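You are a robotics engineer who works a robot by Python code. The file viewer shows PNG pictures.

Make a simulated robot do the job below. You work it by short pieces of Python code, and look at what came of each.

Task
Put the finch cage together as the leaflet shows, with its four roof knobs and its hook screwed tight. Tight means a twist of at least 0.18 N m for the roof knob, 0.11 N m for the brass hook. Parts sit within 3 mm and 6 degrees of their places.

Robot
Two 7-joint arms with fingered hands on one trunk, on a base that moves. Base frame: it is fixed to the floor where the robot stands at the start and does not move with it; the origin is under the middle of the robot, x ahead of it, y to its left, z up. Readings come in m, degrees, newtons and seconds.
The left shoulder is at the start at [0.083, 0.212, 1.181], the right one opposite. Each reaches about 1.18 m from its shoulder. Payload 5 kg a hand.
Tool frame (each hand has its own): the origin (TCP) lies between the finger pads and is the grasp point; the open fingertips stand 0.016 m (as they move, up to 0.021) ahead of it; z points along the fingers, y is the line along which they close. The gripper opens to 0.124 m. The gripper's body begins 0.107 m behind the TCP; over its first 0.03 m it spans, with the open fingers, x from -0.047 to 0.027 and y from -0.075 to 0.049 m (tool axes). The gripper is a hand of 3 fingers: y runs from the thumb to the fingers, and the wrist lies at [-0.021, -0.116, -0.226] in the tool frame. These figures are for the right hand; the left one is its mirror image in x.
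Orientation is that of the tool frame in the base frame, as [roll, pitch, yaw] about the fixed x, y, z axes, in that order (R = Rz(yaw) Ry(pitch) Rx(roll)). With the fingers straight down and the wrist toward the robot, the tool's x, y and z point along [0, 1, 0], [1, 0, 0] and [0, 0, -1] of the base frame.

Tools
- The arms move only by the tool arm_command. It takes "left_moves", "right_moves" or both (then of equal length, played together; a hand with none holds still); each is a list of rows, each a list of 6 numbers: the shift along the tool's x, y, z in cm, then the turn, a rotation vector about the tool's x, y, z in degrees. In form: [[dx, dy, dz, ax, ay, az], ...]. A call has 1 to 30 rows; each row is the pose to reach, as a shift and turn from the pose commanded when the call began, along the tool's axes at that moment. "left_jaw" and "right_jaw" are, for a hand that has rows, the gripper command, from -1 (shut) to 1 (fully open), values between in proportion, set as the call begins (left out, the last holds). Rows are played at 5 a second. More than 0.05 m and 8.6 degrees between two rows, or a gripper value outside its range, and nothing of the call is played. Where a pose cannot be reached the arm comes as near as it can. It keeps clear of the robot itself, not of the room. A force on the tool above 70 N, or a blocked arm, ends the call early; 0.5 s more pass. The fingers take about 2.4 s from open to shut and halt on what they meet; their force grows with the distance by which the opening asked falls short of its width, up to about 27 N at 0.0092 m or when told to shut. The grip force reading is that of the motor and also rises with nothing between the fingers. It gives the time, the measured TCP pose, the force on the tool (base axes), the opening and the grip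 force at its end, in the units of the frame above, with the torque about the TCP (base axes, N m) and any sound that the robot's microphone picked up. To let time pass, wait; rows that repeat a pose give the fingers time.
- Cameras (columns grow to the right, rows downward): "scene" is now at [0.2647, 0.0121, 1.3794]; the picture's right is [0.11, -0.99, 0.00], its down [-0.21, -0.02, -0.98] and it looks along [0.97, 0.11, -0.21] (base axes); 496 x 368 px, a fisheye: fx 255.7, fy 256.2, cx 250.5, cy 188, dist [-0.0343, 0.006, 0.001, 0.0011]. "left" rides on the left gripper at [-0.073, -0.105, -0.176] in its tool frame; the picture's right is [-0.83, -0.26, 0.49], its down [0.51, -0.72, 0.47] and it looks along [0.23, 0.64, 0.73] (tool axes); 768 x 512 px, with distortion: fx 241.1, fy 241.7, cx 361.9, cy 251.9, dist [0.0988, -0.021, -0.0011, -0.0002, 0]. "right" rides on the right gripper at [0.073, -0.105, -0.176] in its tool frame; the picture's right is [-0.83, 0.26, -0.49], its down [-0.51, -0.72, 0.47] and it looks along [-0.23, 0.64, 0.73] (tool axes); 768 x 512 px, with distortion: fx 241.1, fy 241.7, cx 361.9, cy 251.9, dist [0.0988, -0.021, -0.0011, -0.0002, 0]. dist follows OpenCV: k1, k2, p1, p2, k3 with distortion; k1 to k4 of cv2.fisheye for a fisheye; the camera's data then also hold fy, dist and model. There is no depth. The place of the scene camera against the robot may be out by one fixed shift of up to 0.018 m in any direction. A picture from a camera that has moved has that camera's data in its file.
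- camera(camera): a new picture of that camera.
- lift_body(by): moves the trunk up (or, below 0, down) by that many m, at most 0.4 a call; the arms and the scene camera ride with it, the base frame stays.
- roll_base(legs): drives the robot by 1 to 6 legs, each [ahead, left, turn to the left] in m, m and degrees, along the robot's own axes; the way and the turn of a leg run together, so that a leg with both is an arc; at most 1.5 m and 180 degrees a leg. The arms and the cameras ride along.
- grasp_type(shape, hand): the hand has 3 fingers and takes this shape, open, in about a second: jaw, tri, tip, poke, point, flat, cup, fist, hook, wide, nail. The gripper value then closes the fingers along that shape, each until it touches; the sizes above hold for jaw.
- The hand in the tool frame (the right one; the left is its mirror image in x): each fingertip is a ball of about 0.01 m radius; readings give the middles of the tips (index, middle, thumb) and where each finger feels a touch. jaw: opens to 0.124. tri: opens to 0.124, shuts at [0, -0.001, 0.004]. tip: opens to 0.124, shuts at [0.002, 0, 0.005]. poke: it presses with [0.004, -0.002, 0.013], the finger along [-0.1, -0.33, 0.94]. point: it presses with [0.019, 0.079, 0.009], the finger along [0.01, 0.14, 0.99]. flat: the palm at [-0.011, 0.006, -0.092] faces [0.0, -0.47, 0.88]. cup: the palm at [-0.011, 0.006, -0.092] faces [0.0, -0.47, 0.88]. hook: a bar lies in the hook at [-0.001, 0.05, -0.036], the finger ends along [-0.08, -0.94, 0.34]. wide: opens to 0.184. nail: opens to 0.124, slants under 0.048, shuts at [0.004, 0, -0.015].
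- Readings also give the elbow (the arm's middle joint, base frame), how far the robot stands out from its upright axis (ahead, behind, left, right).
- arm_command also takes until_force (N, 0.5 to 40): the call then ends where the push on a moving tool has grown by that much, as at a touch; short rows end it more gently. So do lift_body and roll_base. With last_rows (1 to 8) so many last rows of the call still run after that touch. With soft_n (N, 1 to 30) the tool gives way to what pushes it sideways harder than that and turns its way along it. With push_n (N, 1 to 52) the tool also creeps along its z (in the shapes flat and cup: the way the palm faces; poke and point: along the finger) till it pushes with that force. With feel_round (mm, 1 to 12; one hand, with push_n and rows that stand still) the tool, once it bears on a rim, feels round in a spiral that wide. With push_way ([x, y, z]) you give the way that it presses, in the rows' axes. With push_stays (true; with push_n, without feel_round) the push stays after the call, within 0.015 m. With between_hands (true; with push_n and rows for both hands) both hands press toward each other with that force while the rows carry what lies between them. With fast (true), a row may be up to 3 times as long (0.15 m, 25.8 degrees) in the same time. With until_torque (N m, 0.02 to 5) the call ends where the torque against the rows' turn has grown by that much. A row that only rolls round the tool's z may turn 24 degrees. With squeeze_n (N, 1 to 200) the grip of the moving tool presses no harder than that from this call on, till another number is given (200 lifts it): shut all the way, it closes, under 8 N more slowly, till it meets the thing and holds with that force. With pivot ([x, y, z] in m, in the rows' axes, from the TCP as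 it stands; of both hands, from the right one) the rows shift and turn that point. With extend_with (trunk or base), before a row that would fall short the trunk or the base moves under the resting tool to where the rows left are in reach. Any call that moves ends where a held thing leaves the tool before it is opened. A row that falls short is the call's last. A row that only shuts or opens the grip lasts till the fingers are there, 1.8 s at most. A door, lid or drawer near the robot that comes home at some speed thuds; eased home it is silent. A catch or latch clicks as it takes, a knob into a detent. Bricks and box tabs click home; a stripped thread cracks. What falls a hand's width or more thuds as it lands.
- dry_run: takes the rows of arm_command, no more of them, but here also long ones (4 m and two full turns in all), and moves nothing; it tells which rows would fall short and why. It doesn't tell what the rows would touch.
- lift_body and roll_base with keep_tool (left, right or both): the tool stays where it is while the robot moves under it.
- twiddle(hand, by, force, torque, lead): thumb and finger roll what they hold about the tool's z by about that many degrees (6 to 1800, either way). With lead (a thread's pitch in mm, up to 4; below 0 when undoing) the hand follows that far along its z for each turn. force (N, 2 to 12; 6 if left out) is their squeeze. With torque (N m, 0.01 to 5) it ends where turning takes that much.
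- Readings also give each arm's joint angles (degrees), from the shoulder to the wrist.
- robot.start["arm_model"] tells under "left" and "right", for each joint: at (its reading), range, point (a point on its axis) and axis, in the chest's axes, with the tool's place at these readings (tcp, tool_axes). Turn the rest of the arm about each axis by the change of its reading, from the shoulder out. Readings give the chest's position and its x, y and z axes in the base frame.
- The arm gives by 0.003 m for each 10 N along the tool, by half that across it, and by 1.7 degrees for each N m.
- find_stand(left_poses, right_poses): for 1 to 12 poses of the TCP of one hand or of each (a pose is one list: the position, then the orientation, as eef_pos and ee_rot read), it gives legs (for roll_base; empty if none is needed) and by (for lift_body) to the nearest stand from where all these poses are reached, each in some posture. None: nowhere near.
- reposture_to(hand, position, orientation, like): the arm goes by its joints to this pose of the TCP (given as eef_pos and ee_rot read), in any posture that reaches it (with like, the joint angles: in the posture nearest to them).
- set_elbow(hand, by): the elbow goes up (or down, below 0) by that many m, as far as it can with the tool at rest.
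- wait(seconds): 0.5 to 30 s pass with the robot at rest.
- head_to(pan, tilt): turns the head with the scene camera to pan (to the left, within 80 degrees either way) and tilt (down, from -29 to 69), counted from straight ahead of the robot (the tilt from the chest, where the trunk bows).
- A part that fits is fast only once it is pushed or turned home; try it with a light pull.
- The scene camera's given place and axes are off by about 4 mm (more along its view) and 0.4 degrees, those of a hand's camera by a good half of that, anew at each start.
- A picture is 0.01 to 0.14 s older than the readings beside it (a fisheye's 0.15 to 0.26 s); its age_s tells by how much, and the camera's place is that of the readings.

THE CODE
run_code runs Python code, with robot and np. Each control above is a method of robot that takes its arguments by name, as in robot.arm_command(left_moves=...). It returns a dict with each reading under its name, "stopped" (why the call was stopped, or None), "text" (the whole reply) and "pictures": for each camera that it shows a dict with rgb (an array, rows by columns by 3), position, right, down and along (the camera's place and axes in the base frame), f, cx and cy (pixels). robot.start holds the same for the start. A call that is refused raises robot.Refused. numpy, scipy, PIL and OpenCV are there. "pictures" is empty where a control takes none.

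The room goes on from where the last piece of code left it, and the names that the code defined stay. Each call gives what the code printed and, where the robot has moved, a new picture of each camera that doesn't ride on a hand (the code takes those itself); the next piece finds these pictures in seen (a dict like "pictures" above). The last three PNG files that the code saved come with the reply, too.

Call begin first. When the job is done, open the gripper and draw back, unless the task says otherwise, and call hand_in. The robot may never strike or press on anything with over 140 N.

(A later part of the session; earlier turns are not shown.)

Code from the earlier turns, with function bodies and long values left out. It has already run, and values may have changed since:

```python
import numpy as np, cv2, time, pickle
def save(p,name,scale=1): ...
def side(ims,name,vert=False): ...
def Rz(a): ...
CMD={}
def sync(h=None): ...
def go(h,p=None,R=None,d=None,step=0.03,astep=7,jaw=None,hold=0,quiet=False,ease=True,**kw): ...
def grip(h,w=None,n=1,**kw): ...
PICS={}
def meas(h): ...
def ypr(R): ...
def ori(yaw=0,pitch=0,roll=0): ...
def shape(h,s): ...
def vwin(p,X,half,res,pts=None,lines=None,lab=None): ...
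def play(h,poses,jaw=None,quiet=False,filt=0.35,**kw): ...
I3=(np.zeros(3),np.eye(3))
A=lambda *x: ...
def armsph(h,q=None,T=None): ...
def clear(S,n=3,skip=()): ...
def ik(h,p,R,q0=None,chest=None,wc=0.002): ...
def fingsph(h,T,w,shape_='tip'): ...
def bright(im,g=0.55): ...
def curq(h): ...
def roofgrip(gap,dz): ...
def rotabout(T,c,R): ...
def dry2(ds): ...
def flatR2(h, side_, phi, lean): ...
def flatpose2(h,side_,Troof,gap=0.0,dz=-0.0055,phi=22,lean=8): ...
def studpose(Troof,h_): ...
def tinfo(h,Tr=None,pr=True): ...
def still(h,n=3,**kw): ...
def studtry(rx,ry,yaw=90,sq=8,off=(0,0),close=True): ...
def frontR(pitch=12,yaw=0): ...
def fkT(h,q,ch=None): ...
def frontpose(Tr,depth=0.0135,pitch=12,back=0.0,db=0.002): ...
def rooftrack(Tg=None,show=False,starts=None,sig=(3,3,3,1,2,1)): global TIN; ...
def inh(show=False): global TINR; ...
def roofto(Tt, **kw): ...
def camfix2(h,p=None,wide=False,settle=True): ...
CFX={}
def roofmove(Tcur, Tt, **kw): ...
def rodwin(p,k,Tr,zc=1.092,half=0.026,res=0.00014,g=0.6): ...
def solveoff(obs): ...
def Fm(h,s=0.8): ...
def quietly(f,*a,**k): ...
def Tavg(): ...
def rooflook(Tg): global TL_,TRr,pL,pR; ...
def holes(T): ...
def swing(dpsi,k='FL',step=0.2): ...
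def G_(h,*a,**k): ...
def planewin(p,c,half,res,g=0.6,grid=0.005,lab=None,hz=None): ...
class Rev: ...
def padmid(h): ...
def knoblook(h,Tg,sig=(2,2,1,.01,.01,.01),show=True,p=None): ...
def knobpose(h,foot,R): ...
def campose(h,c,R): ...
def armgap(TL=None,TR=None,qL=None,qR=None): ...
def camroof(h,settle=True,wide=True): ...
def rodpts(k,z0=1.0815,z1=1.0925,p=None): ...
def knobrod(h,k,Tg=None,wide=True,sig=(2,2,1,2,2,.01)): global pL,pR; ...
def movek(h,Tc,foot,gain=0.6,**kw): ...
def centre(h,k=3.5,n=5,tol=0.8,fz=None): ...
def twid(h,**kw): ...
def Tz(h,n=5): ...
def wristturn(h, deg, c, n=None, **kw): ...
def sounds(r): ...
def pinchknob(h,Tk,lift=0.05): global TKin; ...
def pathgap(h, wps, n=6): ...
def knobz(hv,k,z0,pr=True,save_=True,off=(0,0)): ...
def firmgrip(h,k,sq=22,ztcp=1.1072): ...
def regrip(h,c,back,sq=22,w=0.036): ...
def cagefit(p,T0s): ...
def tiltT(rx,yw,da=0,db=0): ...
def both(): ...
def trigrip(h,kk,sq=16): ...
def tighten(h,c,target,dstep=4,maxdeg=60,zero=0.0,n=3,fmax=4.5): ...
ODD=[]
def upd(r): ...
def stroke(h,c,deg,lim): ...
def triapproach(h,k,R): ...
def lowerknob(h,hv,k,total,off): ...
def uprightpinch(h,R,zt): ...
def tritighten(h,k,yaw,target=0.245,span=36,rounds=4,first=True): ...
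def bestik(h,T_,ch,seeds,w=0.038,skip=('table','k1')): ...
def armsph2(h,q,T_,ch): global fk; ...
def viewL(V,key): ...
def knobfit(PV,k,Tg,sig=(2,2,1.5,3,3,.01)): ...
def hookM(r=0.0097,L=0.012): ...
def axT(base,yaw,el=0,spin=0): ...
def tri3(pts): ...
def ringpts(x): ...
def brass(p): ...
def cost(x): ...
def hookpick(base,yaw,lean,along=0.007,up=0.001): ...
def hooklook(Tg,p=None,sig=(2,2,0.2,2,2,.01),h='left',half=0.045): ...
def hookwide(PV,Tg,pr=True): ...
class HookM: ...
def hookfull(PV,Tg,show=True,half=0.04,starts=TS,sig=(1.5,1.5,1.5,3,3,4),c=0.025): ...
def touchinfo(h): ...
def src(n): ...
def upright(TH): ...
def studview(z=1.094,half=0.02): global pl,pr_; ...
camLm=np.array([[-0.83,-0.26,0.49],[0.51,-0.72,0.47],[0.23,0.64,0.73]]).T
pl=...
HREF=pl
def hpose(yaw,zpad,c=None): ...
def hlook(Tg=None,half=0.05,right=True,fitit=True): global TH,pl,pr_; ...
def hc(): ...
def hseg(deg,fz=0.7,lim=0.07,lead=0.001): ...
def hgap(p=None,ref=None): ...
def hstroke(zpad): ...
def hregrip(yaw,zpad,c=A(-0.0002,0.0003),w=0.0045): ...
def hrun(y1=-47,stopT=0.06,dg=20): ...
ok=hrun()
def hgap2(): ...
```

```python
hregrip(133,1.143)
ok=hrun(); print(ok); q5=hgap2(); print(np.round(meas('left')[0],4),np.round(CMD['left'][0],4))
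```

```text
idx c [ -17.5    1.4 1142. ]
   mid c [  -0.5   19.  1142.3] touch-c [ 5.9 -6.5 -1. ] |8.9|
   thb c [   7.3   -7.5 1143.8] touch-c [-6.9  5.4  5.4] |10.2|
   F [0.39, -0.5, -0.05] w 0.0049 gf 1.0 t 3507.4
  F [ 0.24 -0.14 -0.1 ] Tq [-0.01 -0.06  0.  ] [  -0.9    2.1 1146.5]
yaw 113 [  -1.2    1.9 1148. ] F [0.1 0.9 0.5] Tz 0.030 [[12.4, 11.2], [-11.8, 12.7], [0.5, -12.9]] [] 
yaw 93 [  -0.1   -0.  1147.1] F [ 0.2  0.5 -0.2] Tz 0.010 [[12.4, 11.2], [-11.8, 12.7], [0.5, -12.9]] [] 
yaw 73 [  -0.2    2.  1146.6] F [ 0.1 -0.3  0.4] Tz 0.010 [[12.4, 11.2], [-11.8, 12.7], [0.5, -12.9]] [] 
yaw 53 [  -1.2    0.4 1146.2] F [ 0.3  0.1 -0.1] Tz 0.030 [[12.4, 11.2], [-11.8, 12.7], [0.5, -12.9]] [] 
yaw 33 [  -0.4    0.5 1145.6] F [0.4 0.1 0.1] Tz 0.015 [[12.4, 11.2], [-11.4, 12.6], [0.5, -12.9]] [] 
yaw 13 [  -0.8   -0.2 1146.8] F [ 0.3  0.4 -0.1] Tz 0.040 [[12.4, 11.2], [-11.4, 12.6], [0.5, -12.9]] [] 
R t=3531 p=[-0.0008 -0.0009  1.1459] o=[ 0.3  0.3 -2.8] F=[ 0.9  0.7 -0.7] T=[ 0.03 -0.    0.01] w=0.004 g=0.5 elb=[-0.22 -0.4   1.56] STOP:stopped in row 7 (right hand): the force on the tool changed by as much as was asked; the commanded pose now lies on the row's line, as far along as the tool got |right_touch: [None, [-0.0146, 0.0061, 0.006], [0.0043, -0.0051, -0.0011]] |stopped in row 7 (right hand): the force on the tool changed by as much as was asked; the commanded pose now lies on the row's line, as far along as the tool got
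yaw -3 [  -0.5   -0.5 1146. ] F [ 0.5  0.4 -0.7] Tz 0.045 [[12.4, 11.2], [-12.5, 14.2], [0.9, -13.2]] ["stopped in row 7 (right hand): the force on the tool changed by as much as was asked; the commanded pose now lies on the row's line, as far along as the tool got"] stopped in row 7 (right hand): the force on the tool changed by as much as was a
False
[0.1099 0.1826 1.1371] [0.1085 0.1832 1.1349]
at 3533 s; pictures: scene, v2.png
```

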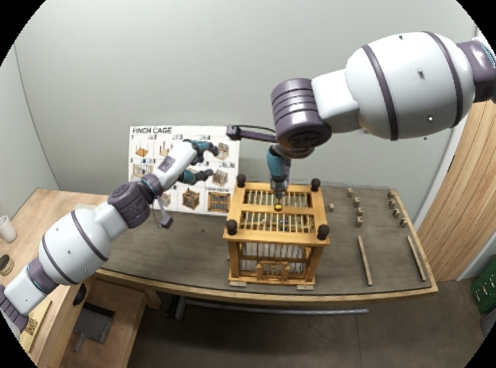

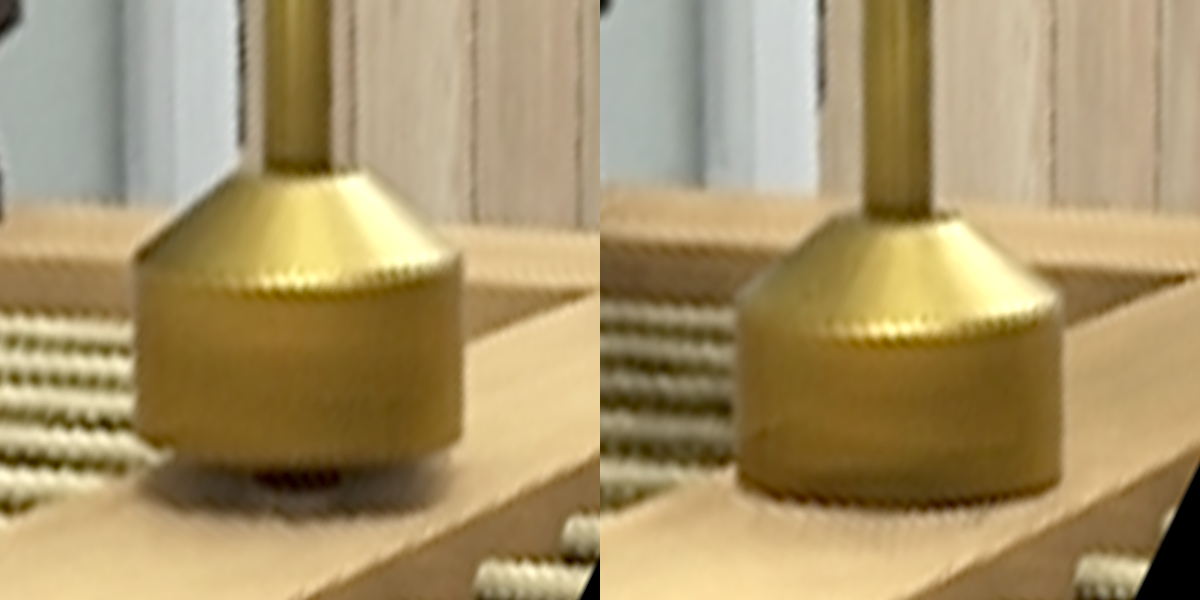

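```python
grip('right',0.0015,n=2,quiet=True,squeeze_n=4); centre('right',fz=0,tol=0.9,n=3)
grip('right',None,n=2,quiet=True,squeeze_n=10); centre('right',fz=0,tol=1.2,n=4)
o,r=tinfo('right'); print(np.round(np.array(r['right_fingertips'])*1000,1).tolist())
F,Tq=Tz('right',5); print(np.round(F,2),np.round(Tq,3))
while ypr(CMD['right'][1])[2]>-42 and np.linalg.norm(F)<3:
    t,F=stroke('right',hc(),10,0.16)
    if t>0.1: break
    if np.linalg.norm(F)>1.5: go('right',d=np.clip(A(F[0],F[1],0.6*F[2])/3.5,-1,1)/1000,step=0.001,filt=0,quiet=True,ease=False)
o,r=tinfo('right')
```

```text
F [-0.62  0.24 -1.2 ] Tq [-0.02 -0.02  0.06] [  -0.9   -0.4 1146. ]
  F [-0.89  0.19 -1.02] Tq [-0.   -0.03  0.08] [  -0.8   -0.6 1146. ]
  F [-0.66  0.27 -0.98] Tq [ 0.03 -0.03  0.05] [  -0.8   -0.6 1146. ]
  F [-0.34 -0.29 -2.78] Tq [ 0.01 -0.08  0.13] [  -2.1    0.8 1144.2]
  F [-0.21  0.05 -3.42] Tq [ 0.05 -0.08  0.1 ] [  -2.     0.8 1144.2]
  F [ 0.12 -0.15 -1.  ] Tq [ 0.03 -0.04  0.08] [  -1.7    0.8 1143.9]
   idx c [   4.8   13.3 1140.6] touch-c [-6.5 -0.9  0.4] |6.6|
   mid c [   9.4  -12.7 1139. ] touch-c [-6.4 -1.1 -0.3] |6.5|
   thb c [ -11.1    1.7 1140.6] touch-c [5.3 3.6 6.5] |9.1|
   F [0.46, 0.1, -0.65] w 0.0019 gf 9.9 t 3541.9
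[[12.7, 6.0, 3.4], [-13.1, 11.8, 4.9], [0.4, -9.4, 3.4]]
[ 0.66  0.17 -0.68] [ 0.006 -0.049  0.1  ]
Tz 0.12 [0.15, 0.11, 0.07, 0.14] mean 0.118 F [ 1.2 -1.6 -4.9] yaw -12.2 [[11.0, 5.0], [-12.1, 13.1], [0.3, -9.2]] 
   idx c [   7.2    9.6 1141.8] touch-c [-6.9  0.3  1.7] |7.1|
   mid c [  10.3  -14.7 1139.6] touch-c [-6.9 -0.8  0.1] |7.0|
   thb c [  -8.9    2.1 1141.4] touch-c [6.2 2.2 8. ] |10.3|
   F [2.14, -1.45, -4.48] w 0.0016 gf 9.4 t 3548.4
at 3548 s; pictures: scene
```

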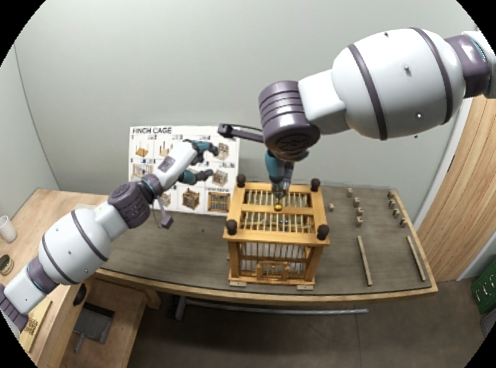

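```python
centre('right',fz=0,tol=1.0,n=5)
F,Tq=Tz('right',8); print(np.round(F,2),np.round(Tq,3))
o,r=tinfo('right'); print(np.round(np.array(r['right_fingertips'])*1000,1).tolist())
hlook((A(0,0,1.0808),Rz(90)),half=0.05,right=False)
```

```text
F [ 2.45 -1.63 -4.45] Tq [ 0.03 -0.08  0.11] [   0.    -0.3 1144.5]
  F [ 0.52 -1.18 -3.31] Tq [ 0.02 -0.08  0.14] [   0.3   -0.4 1144.2]
  F [ 0.33 -0.64 -0.54] Tq [ 0.06 -0.09  0.12] [   0.3    0.1 1142.9]
[ 0.62 -0.93 -1.23] [ 0.005 -0.083  0.134]
   idx c [   7.6    9.7 1140.1] touch-c [-8.   0.5  2.2] |8.3|
   mid c [  10.6  -14.6 1137.9] touch-c [-7.2 -0.8 -0.6] |7.3|
   thb c [  -8.6    2.3 1139.7] touch-c [5.9 2.3 8.4] |10.5|
   F [1.02, -0.83, -1.55] w 0.0019 gf 10.3 t 3556.4
[[11.0, 5.0, 2.9], [-12.1, 13.1, 4.9], [0.3, -9.2, 3.2]]
hook sc 5.5 base [   0.     0.4 1080.7] axis [0.005 0.028 1.   ] bend [-0.07  1.   -0.03]
at 3557 s; pictures: scene, v1.png
```

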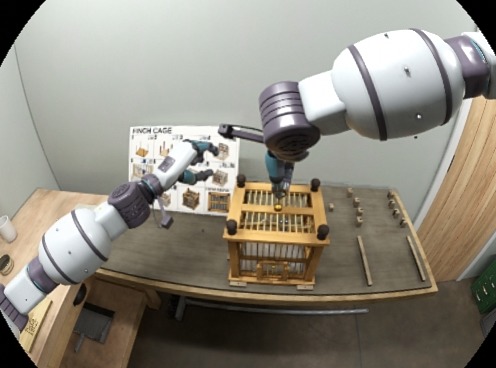

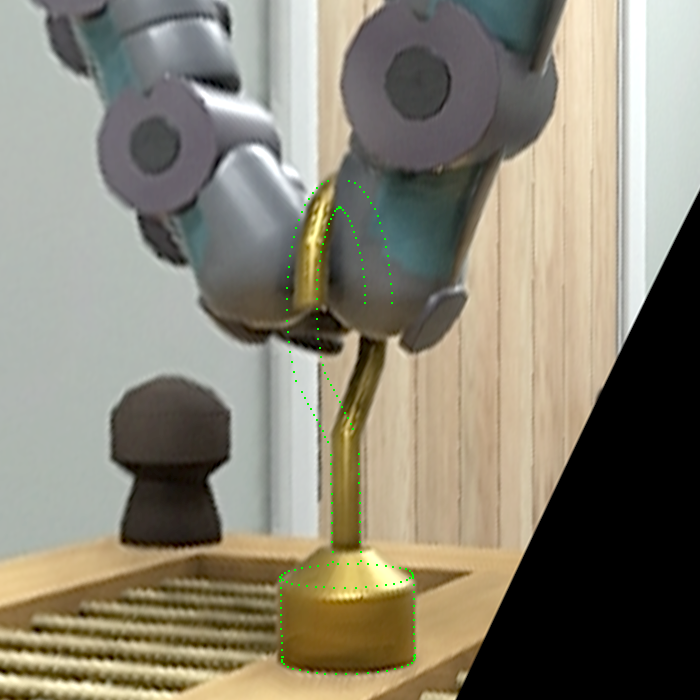

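```python
go('right',d=A(0.0002,-0.0002,-0.0008),step=0.001,filt=0,quiet=True,ease=False)
grip('right',None,n=2,quiet=True,squeeze_n=13); centre('right',fz=0,tol=1.2,n=4)
F,Tq=Tz('right',8); print(np.round(F,2),np.round(Tq,3)); t=Tq[2]
for i in range(5):
    if t>0.155 or np.linalg.norm(F)>4: break
    t,F=stroke('right',hc(),4,0.10)
    if np.linalg.norm(F)>1.5: centre('right',fz=0,tol=1.3,n=3)
    F,Tq=Tz('right',8); t=Tq[2]; print('  ->',np.round(F,2),np.round(Tq,3))
o,r=tinfo('right'); print(np.round(np.array(r['right_fingertips'])*1000,1).tolist())
```

```text
F [ 2.26 -0.74  0.08] Tq [-0.   -0.09  0.14] [   0.    -0.3 1142.8]
  F [ 1.25 -0.25  0.46] Tq [-0.02 -0.12  0.14] [   0.3   -0.4 1142.8]
  F [-1.26 -0.51 -0.18] Tq [-0.02 -0.14  0.15] [   0.6   -1.1 1142.8]
  F [-0.94 -0.61 -1.26] Tq [-0.02 -0.11  0.14] [   0.6   -1.1 1142.8]
[-0.35 -0.62 -0.45] [-0.015 -0.115  0.148]
Tz 0.17 [0.17, 0.18, 0.12, 0.15] mean 0.158 F [ 0.7 -0.8 -0.4] yaw -16.2 [[12.4, 3.5], [-12.3, 11.7], [-0.7, -9.1]] 
  -> [ 0.62 -0.4  -0.49] [-0.015 -0.106  0.134]
Tz 0.15 [0.19, 0.18, 0.15, 0.14] mean 0.162 F [1.  0.1 0.3] yaw -20.3 [[11.3, 3.4], [-11.5, 12.0], [-0.9, -9.3]] 
  -> [ 0.73 -0.24  0.4 ] [-0.026 -0.118  0.184]
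   idx c [   7.7    8.1 1140.4] touch-c [-6.7  1.2  0.9] |6.9|
   mid c [   8.   -16.4 1136.3] touch-c [-6.8  0.4  1.8] |7.0|
   thb c [  -7.9    1.3 1139.1] touch-c [4.9 3.1 9.6] |11.2|
   F [0.15, -0.23, 0.75] w 0.0 gf 13.5 t 3581.1
[[11.3, 3.4, 2.1], [-11.6, 12.2, 6.0], [-0.5, -8.9, 3.3]]
at 3581 s; pictures: scene
```

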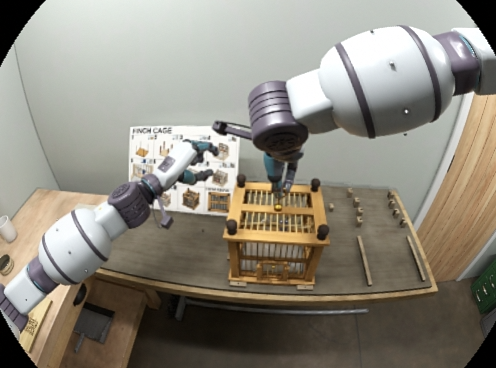

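```python
F,Tq=Tz('right',8); print('held',np.round(F,2),np.round(Tq,3))
grip('right',0.04,n=3,quiet=True)
F,Tq0=Tz('right',8); print('free',np.round(F,2),np.round(Tq0,3),'net %.3f'%(Tq[2]-Tq0[2]))
G_('right',d=A(0,0,0.06),step=0.006,until_force=2.5)
print('ODD',ODD)
hlook((A(0,0,1.0806),Rz(-95)),half=0.05,right=True)
```

```text
held [ 0.73 -0.54 -0.37] [-0.013 -0.133  0.196]
free [-0.11  0.04  0.09] [ 0.006 -0.008 -0.011] net 0.207
R t=3594 p=[-0.0001  0.0002  1.2036] o=[  0.5  -0.1 -20.6] F=[0.1 1.2 0.2] T=[-0.03  0.02 -0.01] w=0.0396 g=0.1 elb=[-0.23 -0.38  1.59]
ODD [(3224.5, 'left hand out of reach, approached as far as the arm can: row 4 (row 4: joint 4 at its end (1 is at the shoulder); short by 0.006 m and 0.0 degrees)')]
Dr [-0.4  6.3  0.5] [ 0.31  0.02 -0.42]
hook sc 12.7 base [  -0.2    0.  1080.8] axis [-0.003 -0.002  1.   ] bend [-0.07 -1.   -0.  ]
at 3595 s; pictures: scene, v1.png
```

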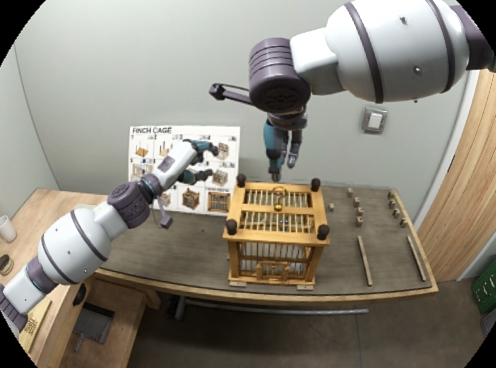

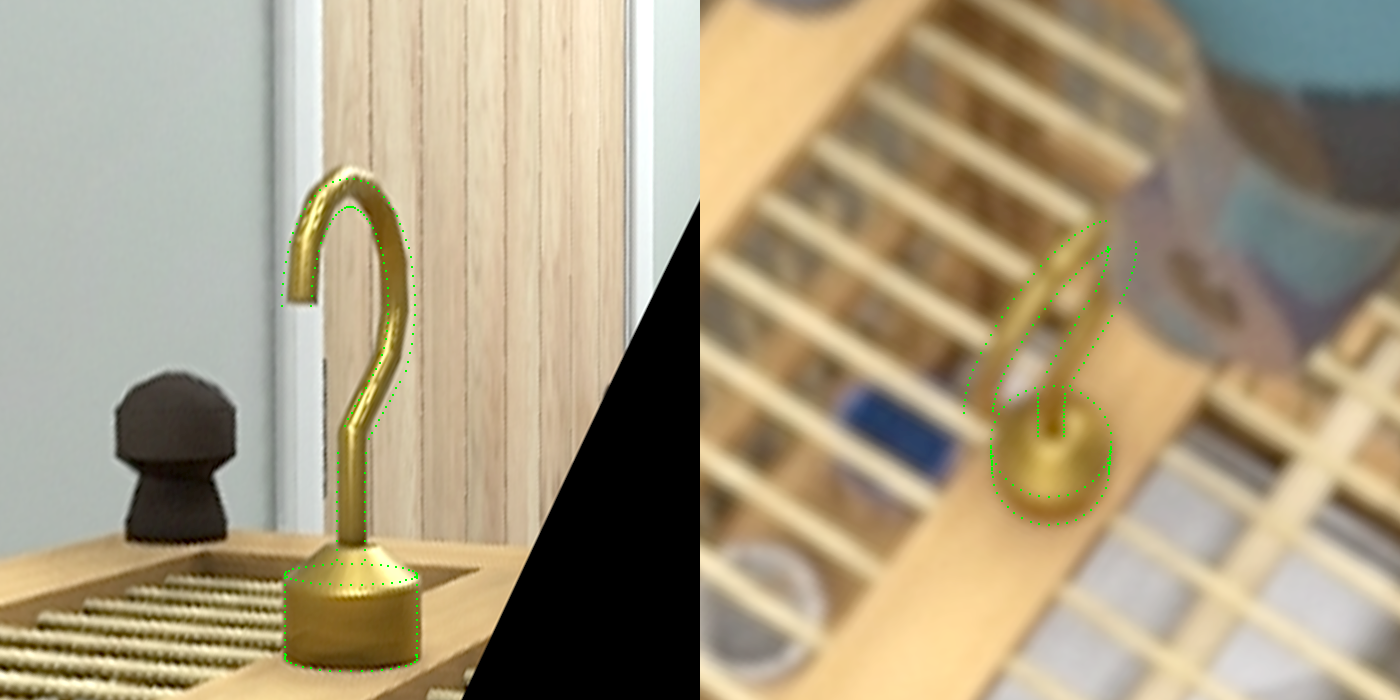

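```python
HF0=pl
shape('right','tip'); grip('right',0.018,n=3,quiet=True,squeeze_n=200)
r=robot.wait(seconds=0.5); upd(r); ft=np.array(r['right_fingertips']); print(np.round(ft*1000,1).tolist())
CW=0.5*(ft[0]+ft[2]); print(CW)
def wpose(yaw,z,c=A(-0.0002,0.0003)):
    R=ori(yaw,0); return A(c[0],c[1],z)-R@CW,R
for y in (20,70,120,160):
    G_('right',*wpose(y,1.195),step=0.01,astep=6,quiet=True)
G_('right',*wpose(160,1.17),step=0.005,hold=1,quiet=True,until_force=2)
G_('right',*wpose(160,1.136),step=0.003,hold=1,until_force=2)
o,r=tinfo('right'); print(np.round(curq('right')))
hlook((A(0,0,1.0806),Rz(-88)),half=0.05,right=False)
```

```text
R t=3596 p=[-0.0001  0.0001  1.2034] o=[  0.4  -0.1 -20.6] F=[0.6 0.8 0.4] T=[0. 0. 0.] w=0.1169 g=0.0 elb=[-0.23 -0.38  1.59]
[[1.7, 19.0, 5.5], [-12.8, -4.1, -57.8], [0.0, -20.2, 4.1]]
[ 0.0008 -0.0006  0.0048]
R t=3615 p=[-0.0011  0.0018  1.1399] o=[ -0.2  -0.1 159.9] F=[-0.  -1.  -0.7] T=[-0.01  0.01 -0.02] w=0.0179 g=0.1 elb=[-0.16 -0.37  1.38]
   idx c [ -19.6    6.9 1134.7]
   thb c [  17.8   -5.  1136.1]
   F [0.19, 0.03, -0.41] w 0.0179 gf 0.0 t 3615.2
[ 108.   24.  -94.   81.  130.  -96. -101.]
hook sc 8.3 base [  -1.9    3.3 1081.9] axis [-0.008  0.037  0.999] bend [ 0.01 -1.    0.04]
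at 3616 s; pictures: scene, v1.png
```

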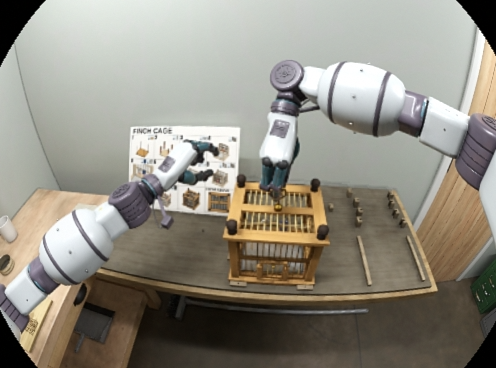

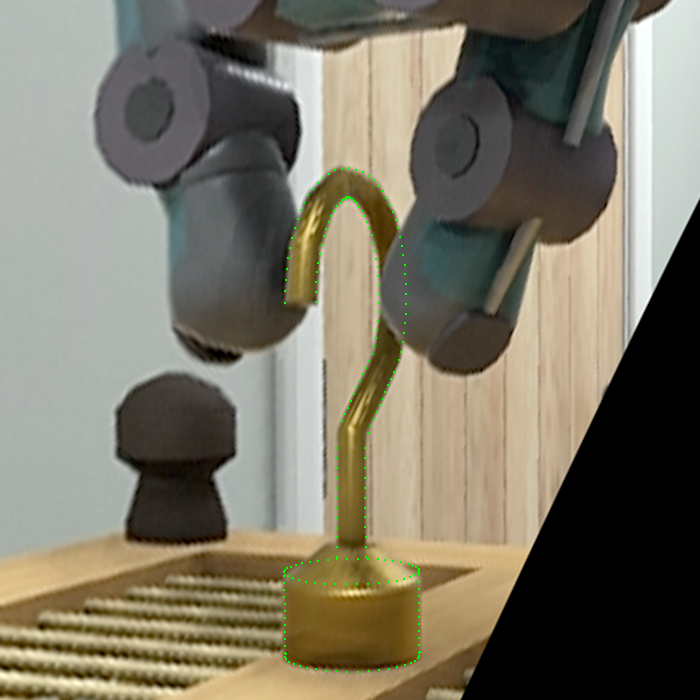

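```python
G_('right',d=A(0.0005,-0.0008,0.004),step=0.002,hold=1,quiet=True,filt=0)
def wc(): return CMD['right'][0]+CMD['right'][1]@CW
F0,T0_=Tz('right',8); print('free',np.round(F0,2),np.round(T0_,3))
r=wristturn('right',22,wc(),n=11,until_force=2); print(r['stopped'])
if r['stopped']: sync('right')
def wstep(deg):
    r=wristturn('right',deg,wc(),n=max(1,int(np.ceil(deg/1.5))),until_force=3)
    if r['stopped']: sync('right')
    F,Tq=Tz('right',4); rr=robot.wait(seconds=0.5); upd(rr)
    print('yaw %.1f'%ypr(meas('right')[1])[2],'F',np.round(F,1),'Tq',np.round(Tq,3),np.round(np.array(rr['right_fingertips'])[[0,2]]*1000,1).tolist(),[None if t is None else np.round(np.array(t)*1000,1).tolist() for t in (rr.get('right_touch') or [])] if not isinstance(rr.get('right_touch'),str) else rr.get('right_touch'),(r['stopped'] or '')[:50])
    return F,Tq
for i in range(8):
    F,Tq=wstep(3)
    if np.linalg.norm(F[:2])>1.2: go('right',d=np.clip(A(F[0],F[1],0)/3.0,-1,1)/1000,step=0.001,filt=0,quiet=True,ease=False)
    if Tq[2]>0.06 or np.linalg.norm(F)>3.2: break
hlook((A(0,0,1.0806),Rz(-88)),half=0.05,right=False)
```

```text
free [-0.06  0.03  0.05] [-0.013 -0.002 -0.001]
None
yaw 135.0 F [-0.1  0.1 -0. ] Tq [-0.01   0.001  0.   ] [[1.7, 19.0, 5.5], [0.0, -20.2, 4.1]] [] 
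yaw 132.2 F [ 0.1 -0.   0.1] Tq [-0.011 -0.029  0.002] [[1.7, 19.0, 5.5], [0.0, -20.2, 4.1]] [] 
yaw 129.3 F [ 0.  -0.1 -0.1] Tq [-0.004  0.008  0.002] [[1.7, 19.0, 5.5], [0.0, -20.2, 4.1]] [] 
yaw 126.2 F [-0.1 -0.1 -0.1] Tq [0.006 0.007 0.002] [[1.7, 19.0, 5.5], [0.0, -20.2, 4.1]] [] 
yaw 123.3 F [-0.4 -0.1 -0.1] Tq [-0.011 -0.004  0.025] [[2.3, 19.9, 5.0], [0.0, -20.2, 4.1]] [] 
R t=3642 p=[0.0019 0.0016 1.145 ] o=[ -0.1   0.2 123.1] F=[-0.3  0.   0.1] T=[-0.03 -0.01  0.03] w=0.0189 g=0.0 elb=[-0.19 -0.44  1.38] STOP:stopped in row 1 (right hand): the held thing left the tool; the commanded pose is now the measured one |right_touch: [[-0.004, 0.0124, 0.0066], None, None] |stopped in row 1 (right hand): the held thing left the tool; the commanded pose is now the measured one
['stopped in row 1 (right hand): the held thing left the tool; the commanded pose is now the measured one']
yaw 123.1 F [-0.5  0.2  0.2] Tq [ 0.009 -0.009 -0.003] [[1.7, 18.6, 4.6], [-0.2, -19.8, 3.1]] [[-3.7, 12.8, 5.1], None, None] stopped in row 1 (right hand): the held thing left
yaw 120.4 F [-0.3 -0.1  0.4] Tq [0.001 0.005 0.045] [[1.7, 18.6, 4.6], [0.4, -19.8, 3.4]] [[-4.2, 14.3, 5.8], None, [8.3, -14.8, 2.5]] 
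yaw 117.5 F [-0.2 -0.   0.4] Tq [ 0.007 -0.003  0.105] [[2.4, 19.2, 4.5], [0.3, -20.0, 3.9]] [[-2.6, 13.1, 5.4], None, [8.2, -15.6, 4.0]] 
hook sc 5.7 base [  -0.4   -0.5 1081. ] axis [-0.     0.042  0.999] bend [ 0.01 -1.    0.04]
at 3651 s; pictures: scene, v1.png
```

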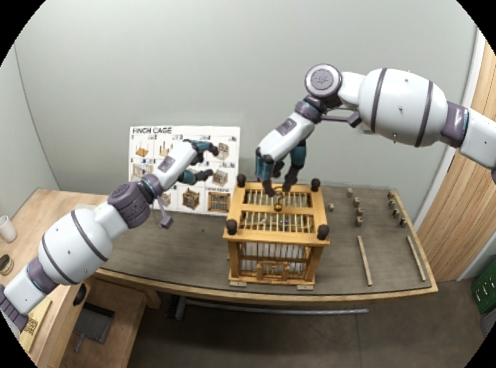

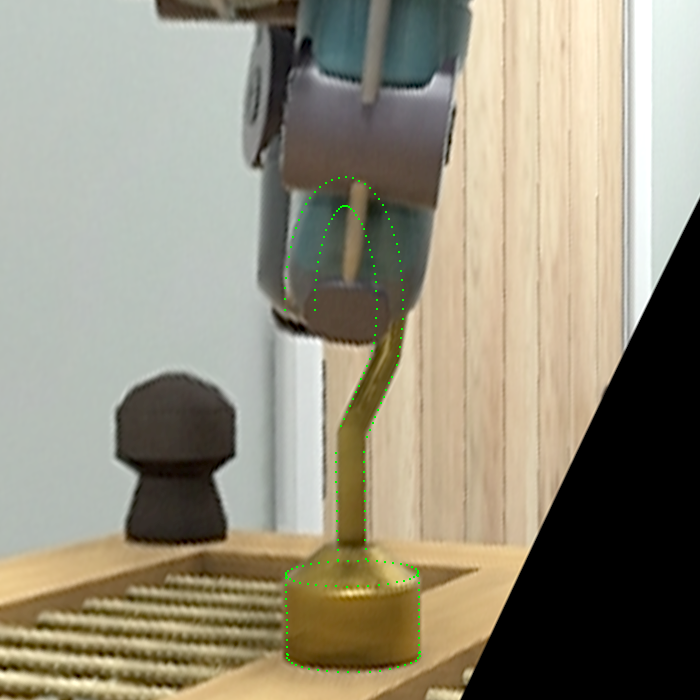

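```python
for i in range(5):
    F,Tq=wstep(1.2)
    if Tq[2]>0.14 or np.linalg.norm(F)>3: break
F,Tq=Tz('right',10); print('held',np.round(F,2),np.round(Tq,3))
r=wristturn('right',-25,wc(),n=9)
if r['stopped']: sync('right'); print(r['stopped'][:80])
print(round(ypr(meas('right')[1])[2],1))
grip('right',0.04,n=2,quiet=True)
G_('right',d=A(0,0,0.06),step=0.006,until_force=2.5)
HF1=camroof('left',wide=False)
side([bright(vwin(x,A(0,0,1.118),0.04,0.04/350)[0],0.7) for x in (HF0,HF1)],'v2.png')
```

```text
yaw 116.2 F [-0.2  0.5 -0.2] Tq [0.003 0.02  0.15 ] [[2.1, 19.3, 5.0], [0.5, -19.8, 4.1]] [[-2.5, 14.6, 4.9], None, [6.4, -16.5, 4.4]] 
held [0.33 0.42 0.15] [0.005 0.013 0.173]
141.1
R t=3670 p=[-0.0004  0.0005  1.2053] o=[ -0.2   0.2 141.1] F=[-0.3 -0.4  0.1] T=[-0.02 -0.04 -0.03] w=0.035 g=0.0 elb=[-0.17 -0.4   1.41]
at 3671 s; pictures: scene, v2.png
```

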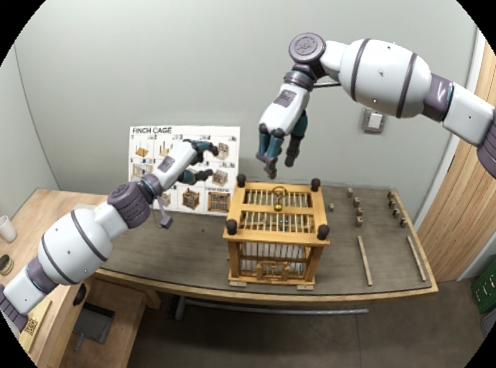

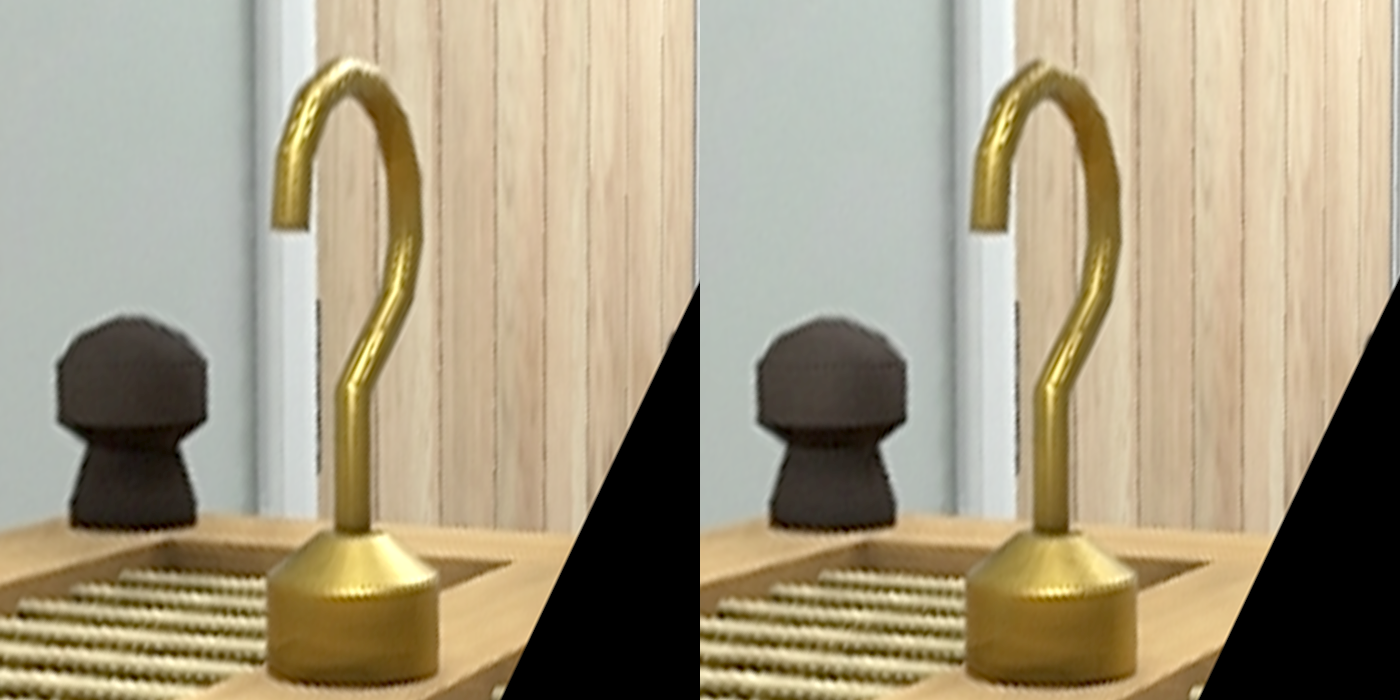

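```python
G_('right',A(0.0,-0.05,1.215),ori(90,0),step=0.01,astep=6,quiet=True)
G_('right',A(0.0,-0.25,1.21),ori(40,10),step=0.015,astep=5)
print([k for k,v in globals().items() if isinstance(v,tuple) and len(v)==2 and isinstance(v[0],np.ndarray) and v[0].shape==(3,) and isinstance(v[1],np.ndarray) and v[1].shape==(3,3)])
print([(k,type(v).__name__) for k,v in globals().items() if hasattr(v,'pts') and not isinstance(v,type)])
print(list(PICS.keys())[-40:])
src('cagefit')
save(camroof('left',wide=False),'l.png')
```

```text
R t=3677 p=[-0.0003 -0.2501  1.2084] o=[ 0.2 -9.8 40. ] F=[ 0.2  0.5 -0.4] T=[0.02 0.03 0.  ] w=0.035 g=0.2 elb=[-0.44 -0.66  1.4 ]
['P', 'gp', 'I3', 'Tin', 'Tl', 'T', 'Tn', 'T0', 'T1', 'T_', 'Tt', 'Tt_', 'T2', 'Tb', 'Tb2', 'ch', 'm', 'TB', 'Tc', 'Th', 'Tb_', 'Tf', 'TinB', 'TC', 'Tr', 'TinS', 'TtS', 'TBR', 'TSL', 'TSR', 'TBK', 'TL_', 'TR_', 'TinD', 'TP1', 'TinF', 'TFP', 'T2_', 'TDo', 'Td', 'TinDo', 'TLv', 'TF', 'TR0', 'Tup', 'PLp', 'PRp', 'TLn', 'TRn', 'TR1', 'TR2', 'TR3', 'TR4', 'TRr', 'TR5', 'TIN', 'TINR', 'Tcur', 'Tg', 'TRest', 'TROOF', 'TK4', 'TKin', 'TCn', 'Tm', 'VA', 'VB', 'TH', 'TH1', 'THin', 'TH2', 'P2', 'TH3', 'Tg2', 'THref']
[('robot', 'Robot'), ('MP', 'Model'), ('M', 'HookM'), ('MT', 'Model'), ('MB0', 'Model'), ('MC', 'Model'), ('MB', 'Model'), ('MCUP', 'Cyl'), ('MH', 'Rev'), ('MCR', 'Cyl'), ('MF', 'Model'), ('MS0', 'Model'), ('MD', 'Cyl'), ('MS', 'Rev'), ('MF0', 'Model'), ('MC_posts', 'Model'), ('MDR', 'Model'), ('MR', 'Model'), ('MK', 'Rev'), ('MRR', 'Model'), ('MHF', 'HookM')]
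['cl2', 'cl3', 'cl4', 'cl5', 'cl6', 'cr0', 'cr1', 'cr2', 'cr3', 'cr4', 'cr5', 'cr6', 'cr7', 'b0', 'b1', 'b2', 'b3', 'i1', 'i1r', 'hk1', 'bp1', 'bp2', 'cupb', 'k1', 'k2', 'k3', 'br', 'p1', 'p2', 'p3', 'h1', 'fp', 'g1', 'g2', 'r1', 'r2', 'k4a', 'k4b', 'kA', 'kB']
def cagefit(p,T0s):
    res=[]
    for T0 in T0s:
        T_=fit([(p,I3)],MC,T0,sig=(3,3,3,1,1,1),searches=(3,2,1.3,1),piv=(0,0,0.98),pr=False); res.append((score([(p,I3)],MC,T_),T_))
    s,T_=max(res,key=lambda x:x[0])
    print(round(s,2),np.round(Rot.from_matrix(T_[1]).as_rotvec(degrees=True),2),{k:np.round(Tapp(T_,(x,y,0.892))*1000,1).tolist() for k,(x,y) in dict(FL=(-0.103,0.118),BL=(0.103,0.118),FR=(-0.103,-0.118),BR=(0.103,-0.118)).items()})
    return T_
at 3678 s; pictures: scene, l.png
```

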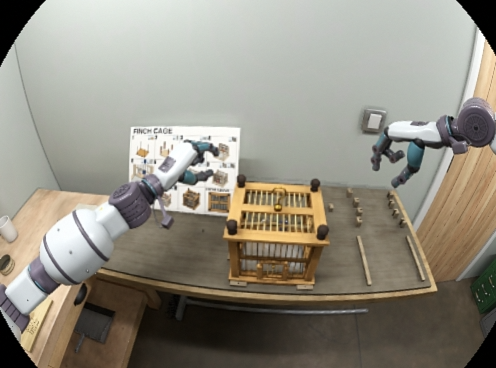

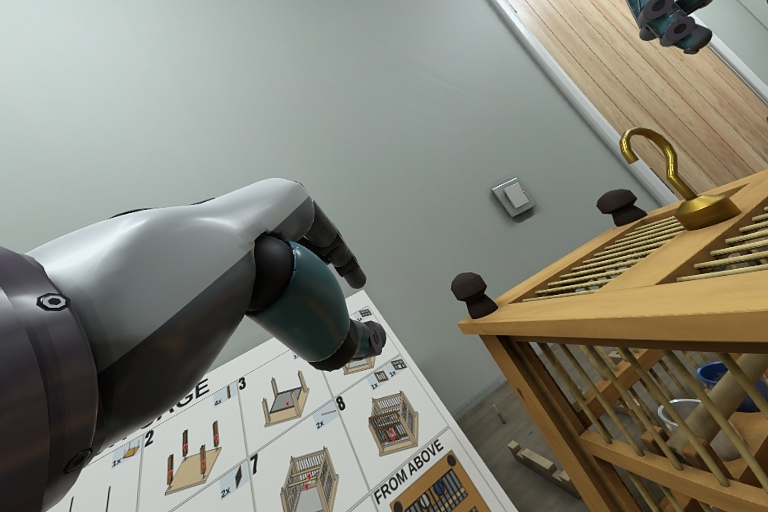

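```python
def vsearch(cps,X,yaws,pits,ur=(420,620),wr=(120,400),n=6):
    res=[]; q0=curq('left')
    for cp in cps:
        for yaw in yaws:
            for pit in pits:
                R=ori(yaw,pit); p=campose('left',cp,R)
                v=camLm.T@(R.T@(A(*X)-A(*cp)))
                if v[2]<0.3*np.linalg.norm(v): continue
                u=362+241*v[0]/v[2]; w=252+241*v[1]/v[2]
                if not (ur[0]<u<ur[1] and wr[0]<w<wr[1]): continue
                s=ik('left',p,R,q0)
                if s[1]>0.002 or s[2]<12: continue
                T_=(p,R); c=clear(armsph('left',s[0],T_)+fingsph('left',T_,0.036,'tip'),1)[0]
                res.append((c[0],cp,yaw,pit,round(u),round(w),c,np.round(p,3).tolist(),np.round(s[0]).tolist()))
    res.sort(key=lambda x:-x[0])
    for x in res[:n]: print(x)
    print()
vsearch([(-0.04,0.27,1.13),(-0.04,0.25,1.15)],(0,0,0.98),(-60,-45,-30,-15),(0,10,20))
vsearch([(-0.27,0.06,1.10),(-0.27,0.1,1.12),(-0.25,0.03,1.14)],(-0.05,0,0.97),(0,15,30,45),(-15,0,15,30))
vsearch([(-0.06,0.03,1.36),(-0.08,0.04,1.33)],(0,0,1.0),(-45,-15,15,45),(-30,-15,0),ur=(380,600),wr=(150,450))
```

```text
(0.046, (-0.04, 0.25, 1.15), -45, 20, 582, 181, (0.046, 35, 'roof'), [0.124, 0.189, 1.021], [59.0, 51.0, -46.0, 100.0, 75.0, -43.0, -13.0])
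(0.043, (-0.04, 0.25, 1.15), -45, 10, 553, 140, (0.043, 39, 'leaf2'), [0.106, 0.207, 0.995], [64.0, 52.0, -54.0, 99.0, 74.0, -50.0, -9.0])
(0.037, (-0.04, 0.27, 1.13), -45, 20, 583, 150, (0.037, 39, 'leaf2'), [0.124, 0.209, 1.001], [56.0, 51.0, -45.0, 98.0, 77.0, -42.0, -17.0])
(0.03, (-0.04, 0.27, 1.13), -60, 10, 472, 139, (0.03, 36, 'postBL'), [0.09, 0.19, 0.975], [61.0, 49.0, -50.0, 95.0, 86.0, -55.0, -31.0])
(0.025, (-0.04, 0.25, 1.15), -60, 0, 454, 123, (0.025, 33, 'roof'), [0.076, 0.196, 0.974], [72.0, 50.0, -63.0, 96.0, 84.0, -59.0, -24.0])
(0.013, (-0.04, 0.27, 1.13), -60, 20, 496, 180, (0.013, 35, 'roof'), [0.103, 0.169, 1.001], [69.0, 53.0, -62.0, 95.0, 101.0, -40.0, -38.0])


(0.059, (-0.06, 0.03, 1.36), 15, 0, 532, 345, (0.059, 42, 'kBL'), [0.023, 0.128, 1.184], [119.0, 45.0, -100.0, 119.0, 63.0, -85.0, 91.0])
(0.059, (-0.06, 0.03, 1.36), 45, 0, 568, 364, (0.059, 32, 'kFL'), [-0.037, 0.156, 1.184], [132.0, 40.0, -114.0, 124.0, 75.0, -95.0, 125.0])
(0.055, (-0.06, 0.03, 1.36), -15, 0, 498, 344, (0.055, 42, 'kBL'), [0.06, 0.073, 1.184], [104.0, 43.0, -82.0, 112.0, 63.0, -75.0, 56.0])
(0.048, (-0.08, 0.04, 1.33), 15, 0, 535, 320, (0.048, 39, 'kBL'), [0.003, 0.138, 1.154], [116.0, 47.0, -100.0, 123.0, 59.0, -85.0, 93.0])
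(0.043, (-0.06, 0.03, 1.36), 15, -15, 484, 276, (0.043, 32, 'kFL'), [-0.025, 0.115, 1.163], [119.0, 45.0, -100.0, 118.0, 78.0, -84.0, 88.0])
(0.038, (-0.06, 0.03, 1.36), -15, -30, 421, 220, (0.038, 32, 'kFL'), [-0.038, 0.1, 1.155], [116.0, 41.0, -98.0, 108.0, 93.0, -83.0, 51.0])
at 3679 s; pictures: scene
```

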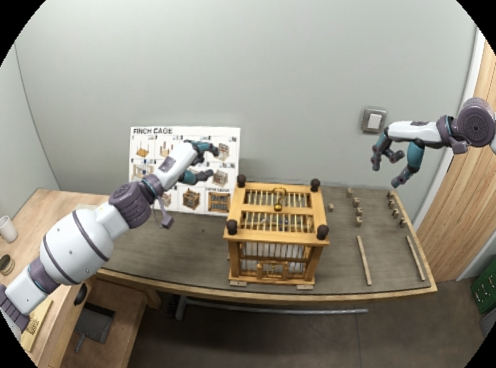

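```python
R=ori(-42,18); pv=campose('left',(-0.07,0.265,1.145),R); print(np.round(pv,3))
wps=[(A(0.08,0.215,1.13),ori(-38,40)),(pv,R)]
g,c=pathgap('left',wps)
if c>0.035:
    for w in wps: G_('left',*w,step=0.012,astep=4,quiet=True)
    CFX.pop('rleft',None); p=camroof('left'); PICS['fin1']=p; save(p,'l.png')
    cagefit(p,[I3])
    side([bright(vwin(p,A(0,0,0.99),0.17,0.17/550)[0],0.6)],'v1.png')
```

```text
[0.093 0.216 1.01 ]
gap 0.387 room (0.057, 36, 'roof') q [ 55.  55. -45. 105.  71. -44.  -7.]
5.71 [-0.07  0.15 -0.1 ] {'FL': [-103.4, 119.4, 892.7], 'BL': [102.6, 119.0, 892.1], 'FR': [-103.8, -116.6, 893.0], 'BR': [102.2, -117.0, 892.4]}
at 3685 s; pictures: scene, l.png, v1.png
```

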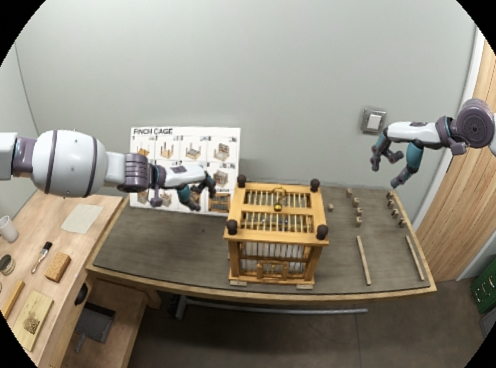

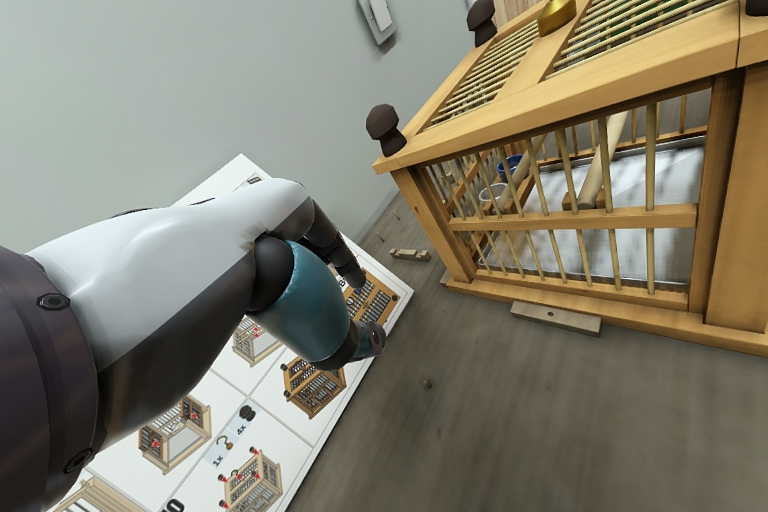

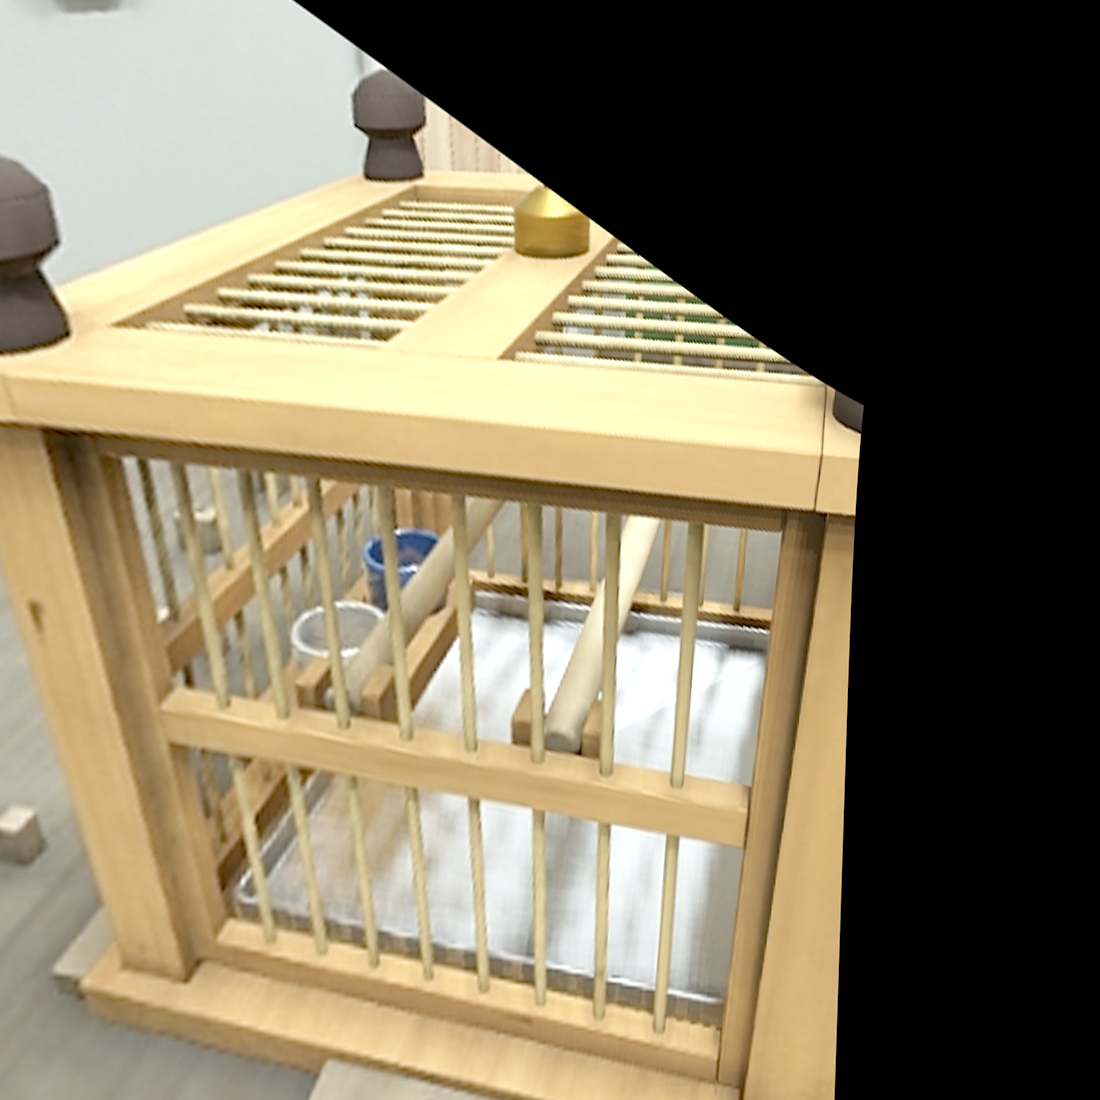

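```python
R2=ori(-15,0); pv2=campose('left',(-0.05,0.03,1.375),R2); print(np.round(pv2,3))
wps=[(A(0.08,0.215,1.12),ori(-35,15)),(A(0.07,0.19,1.205),ori(-25,5)),(pv2,R2)]
g,c=pathgap('left',wps)
if c>0.035 and g>0.05:
    for w in wps: G_('left',*w,step=0.012,astep=4,quiet=True)
    CFX.pop('rleft',None); p=camroof('left'); PICS['fin2']=p; save(p,'l.png')
    side([bright(planewin(p,A(0,0,1.0),0.14,0.00026,g=1.0,grid=0.5),0.6)],'v1.png')
    p1=PICS['fin1']
    side([bright(vwin(p,A(0.2,0.23,0.97),0.13,0.13/450)[0],0.9)],'v2.png')
```

```text
[0.07  0.073 1.199]
gap 0.247 room (0.057, 36, 'roof') q [108.  43. -86. 110.  65. -73.  56.]
at 3695 s; pictures: scene, l.png, v1.png, v2.png
```

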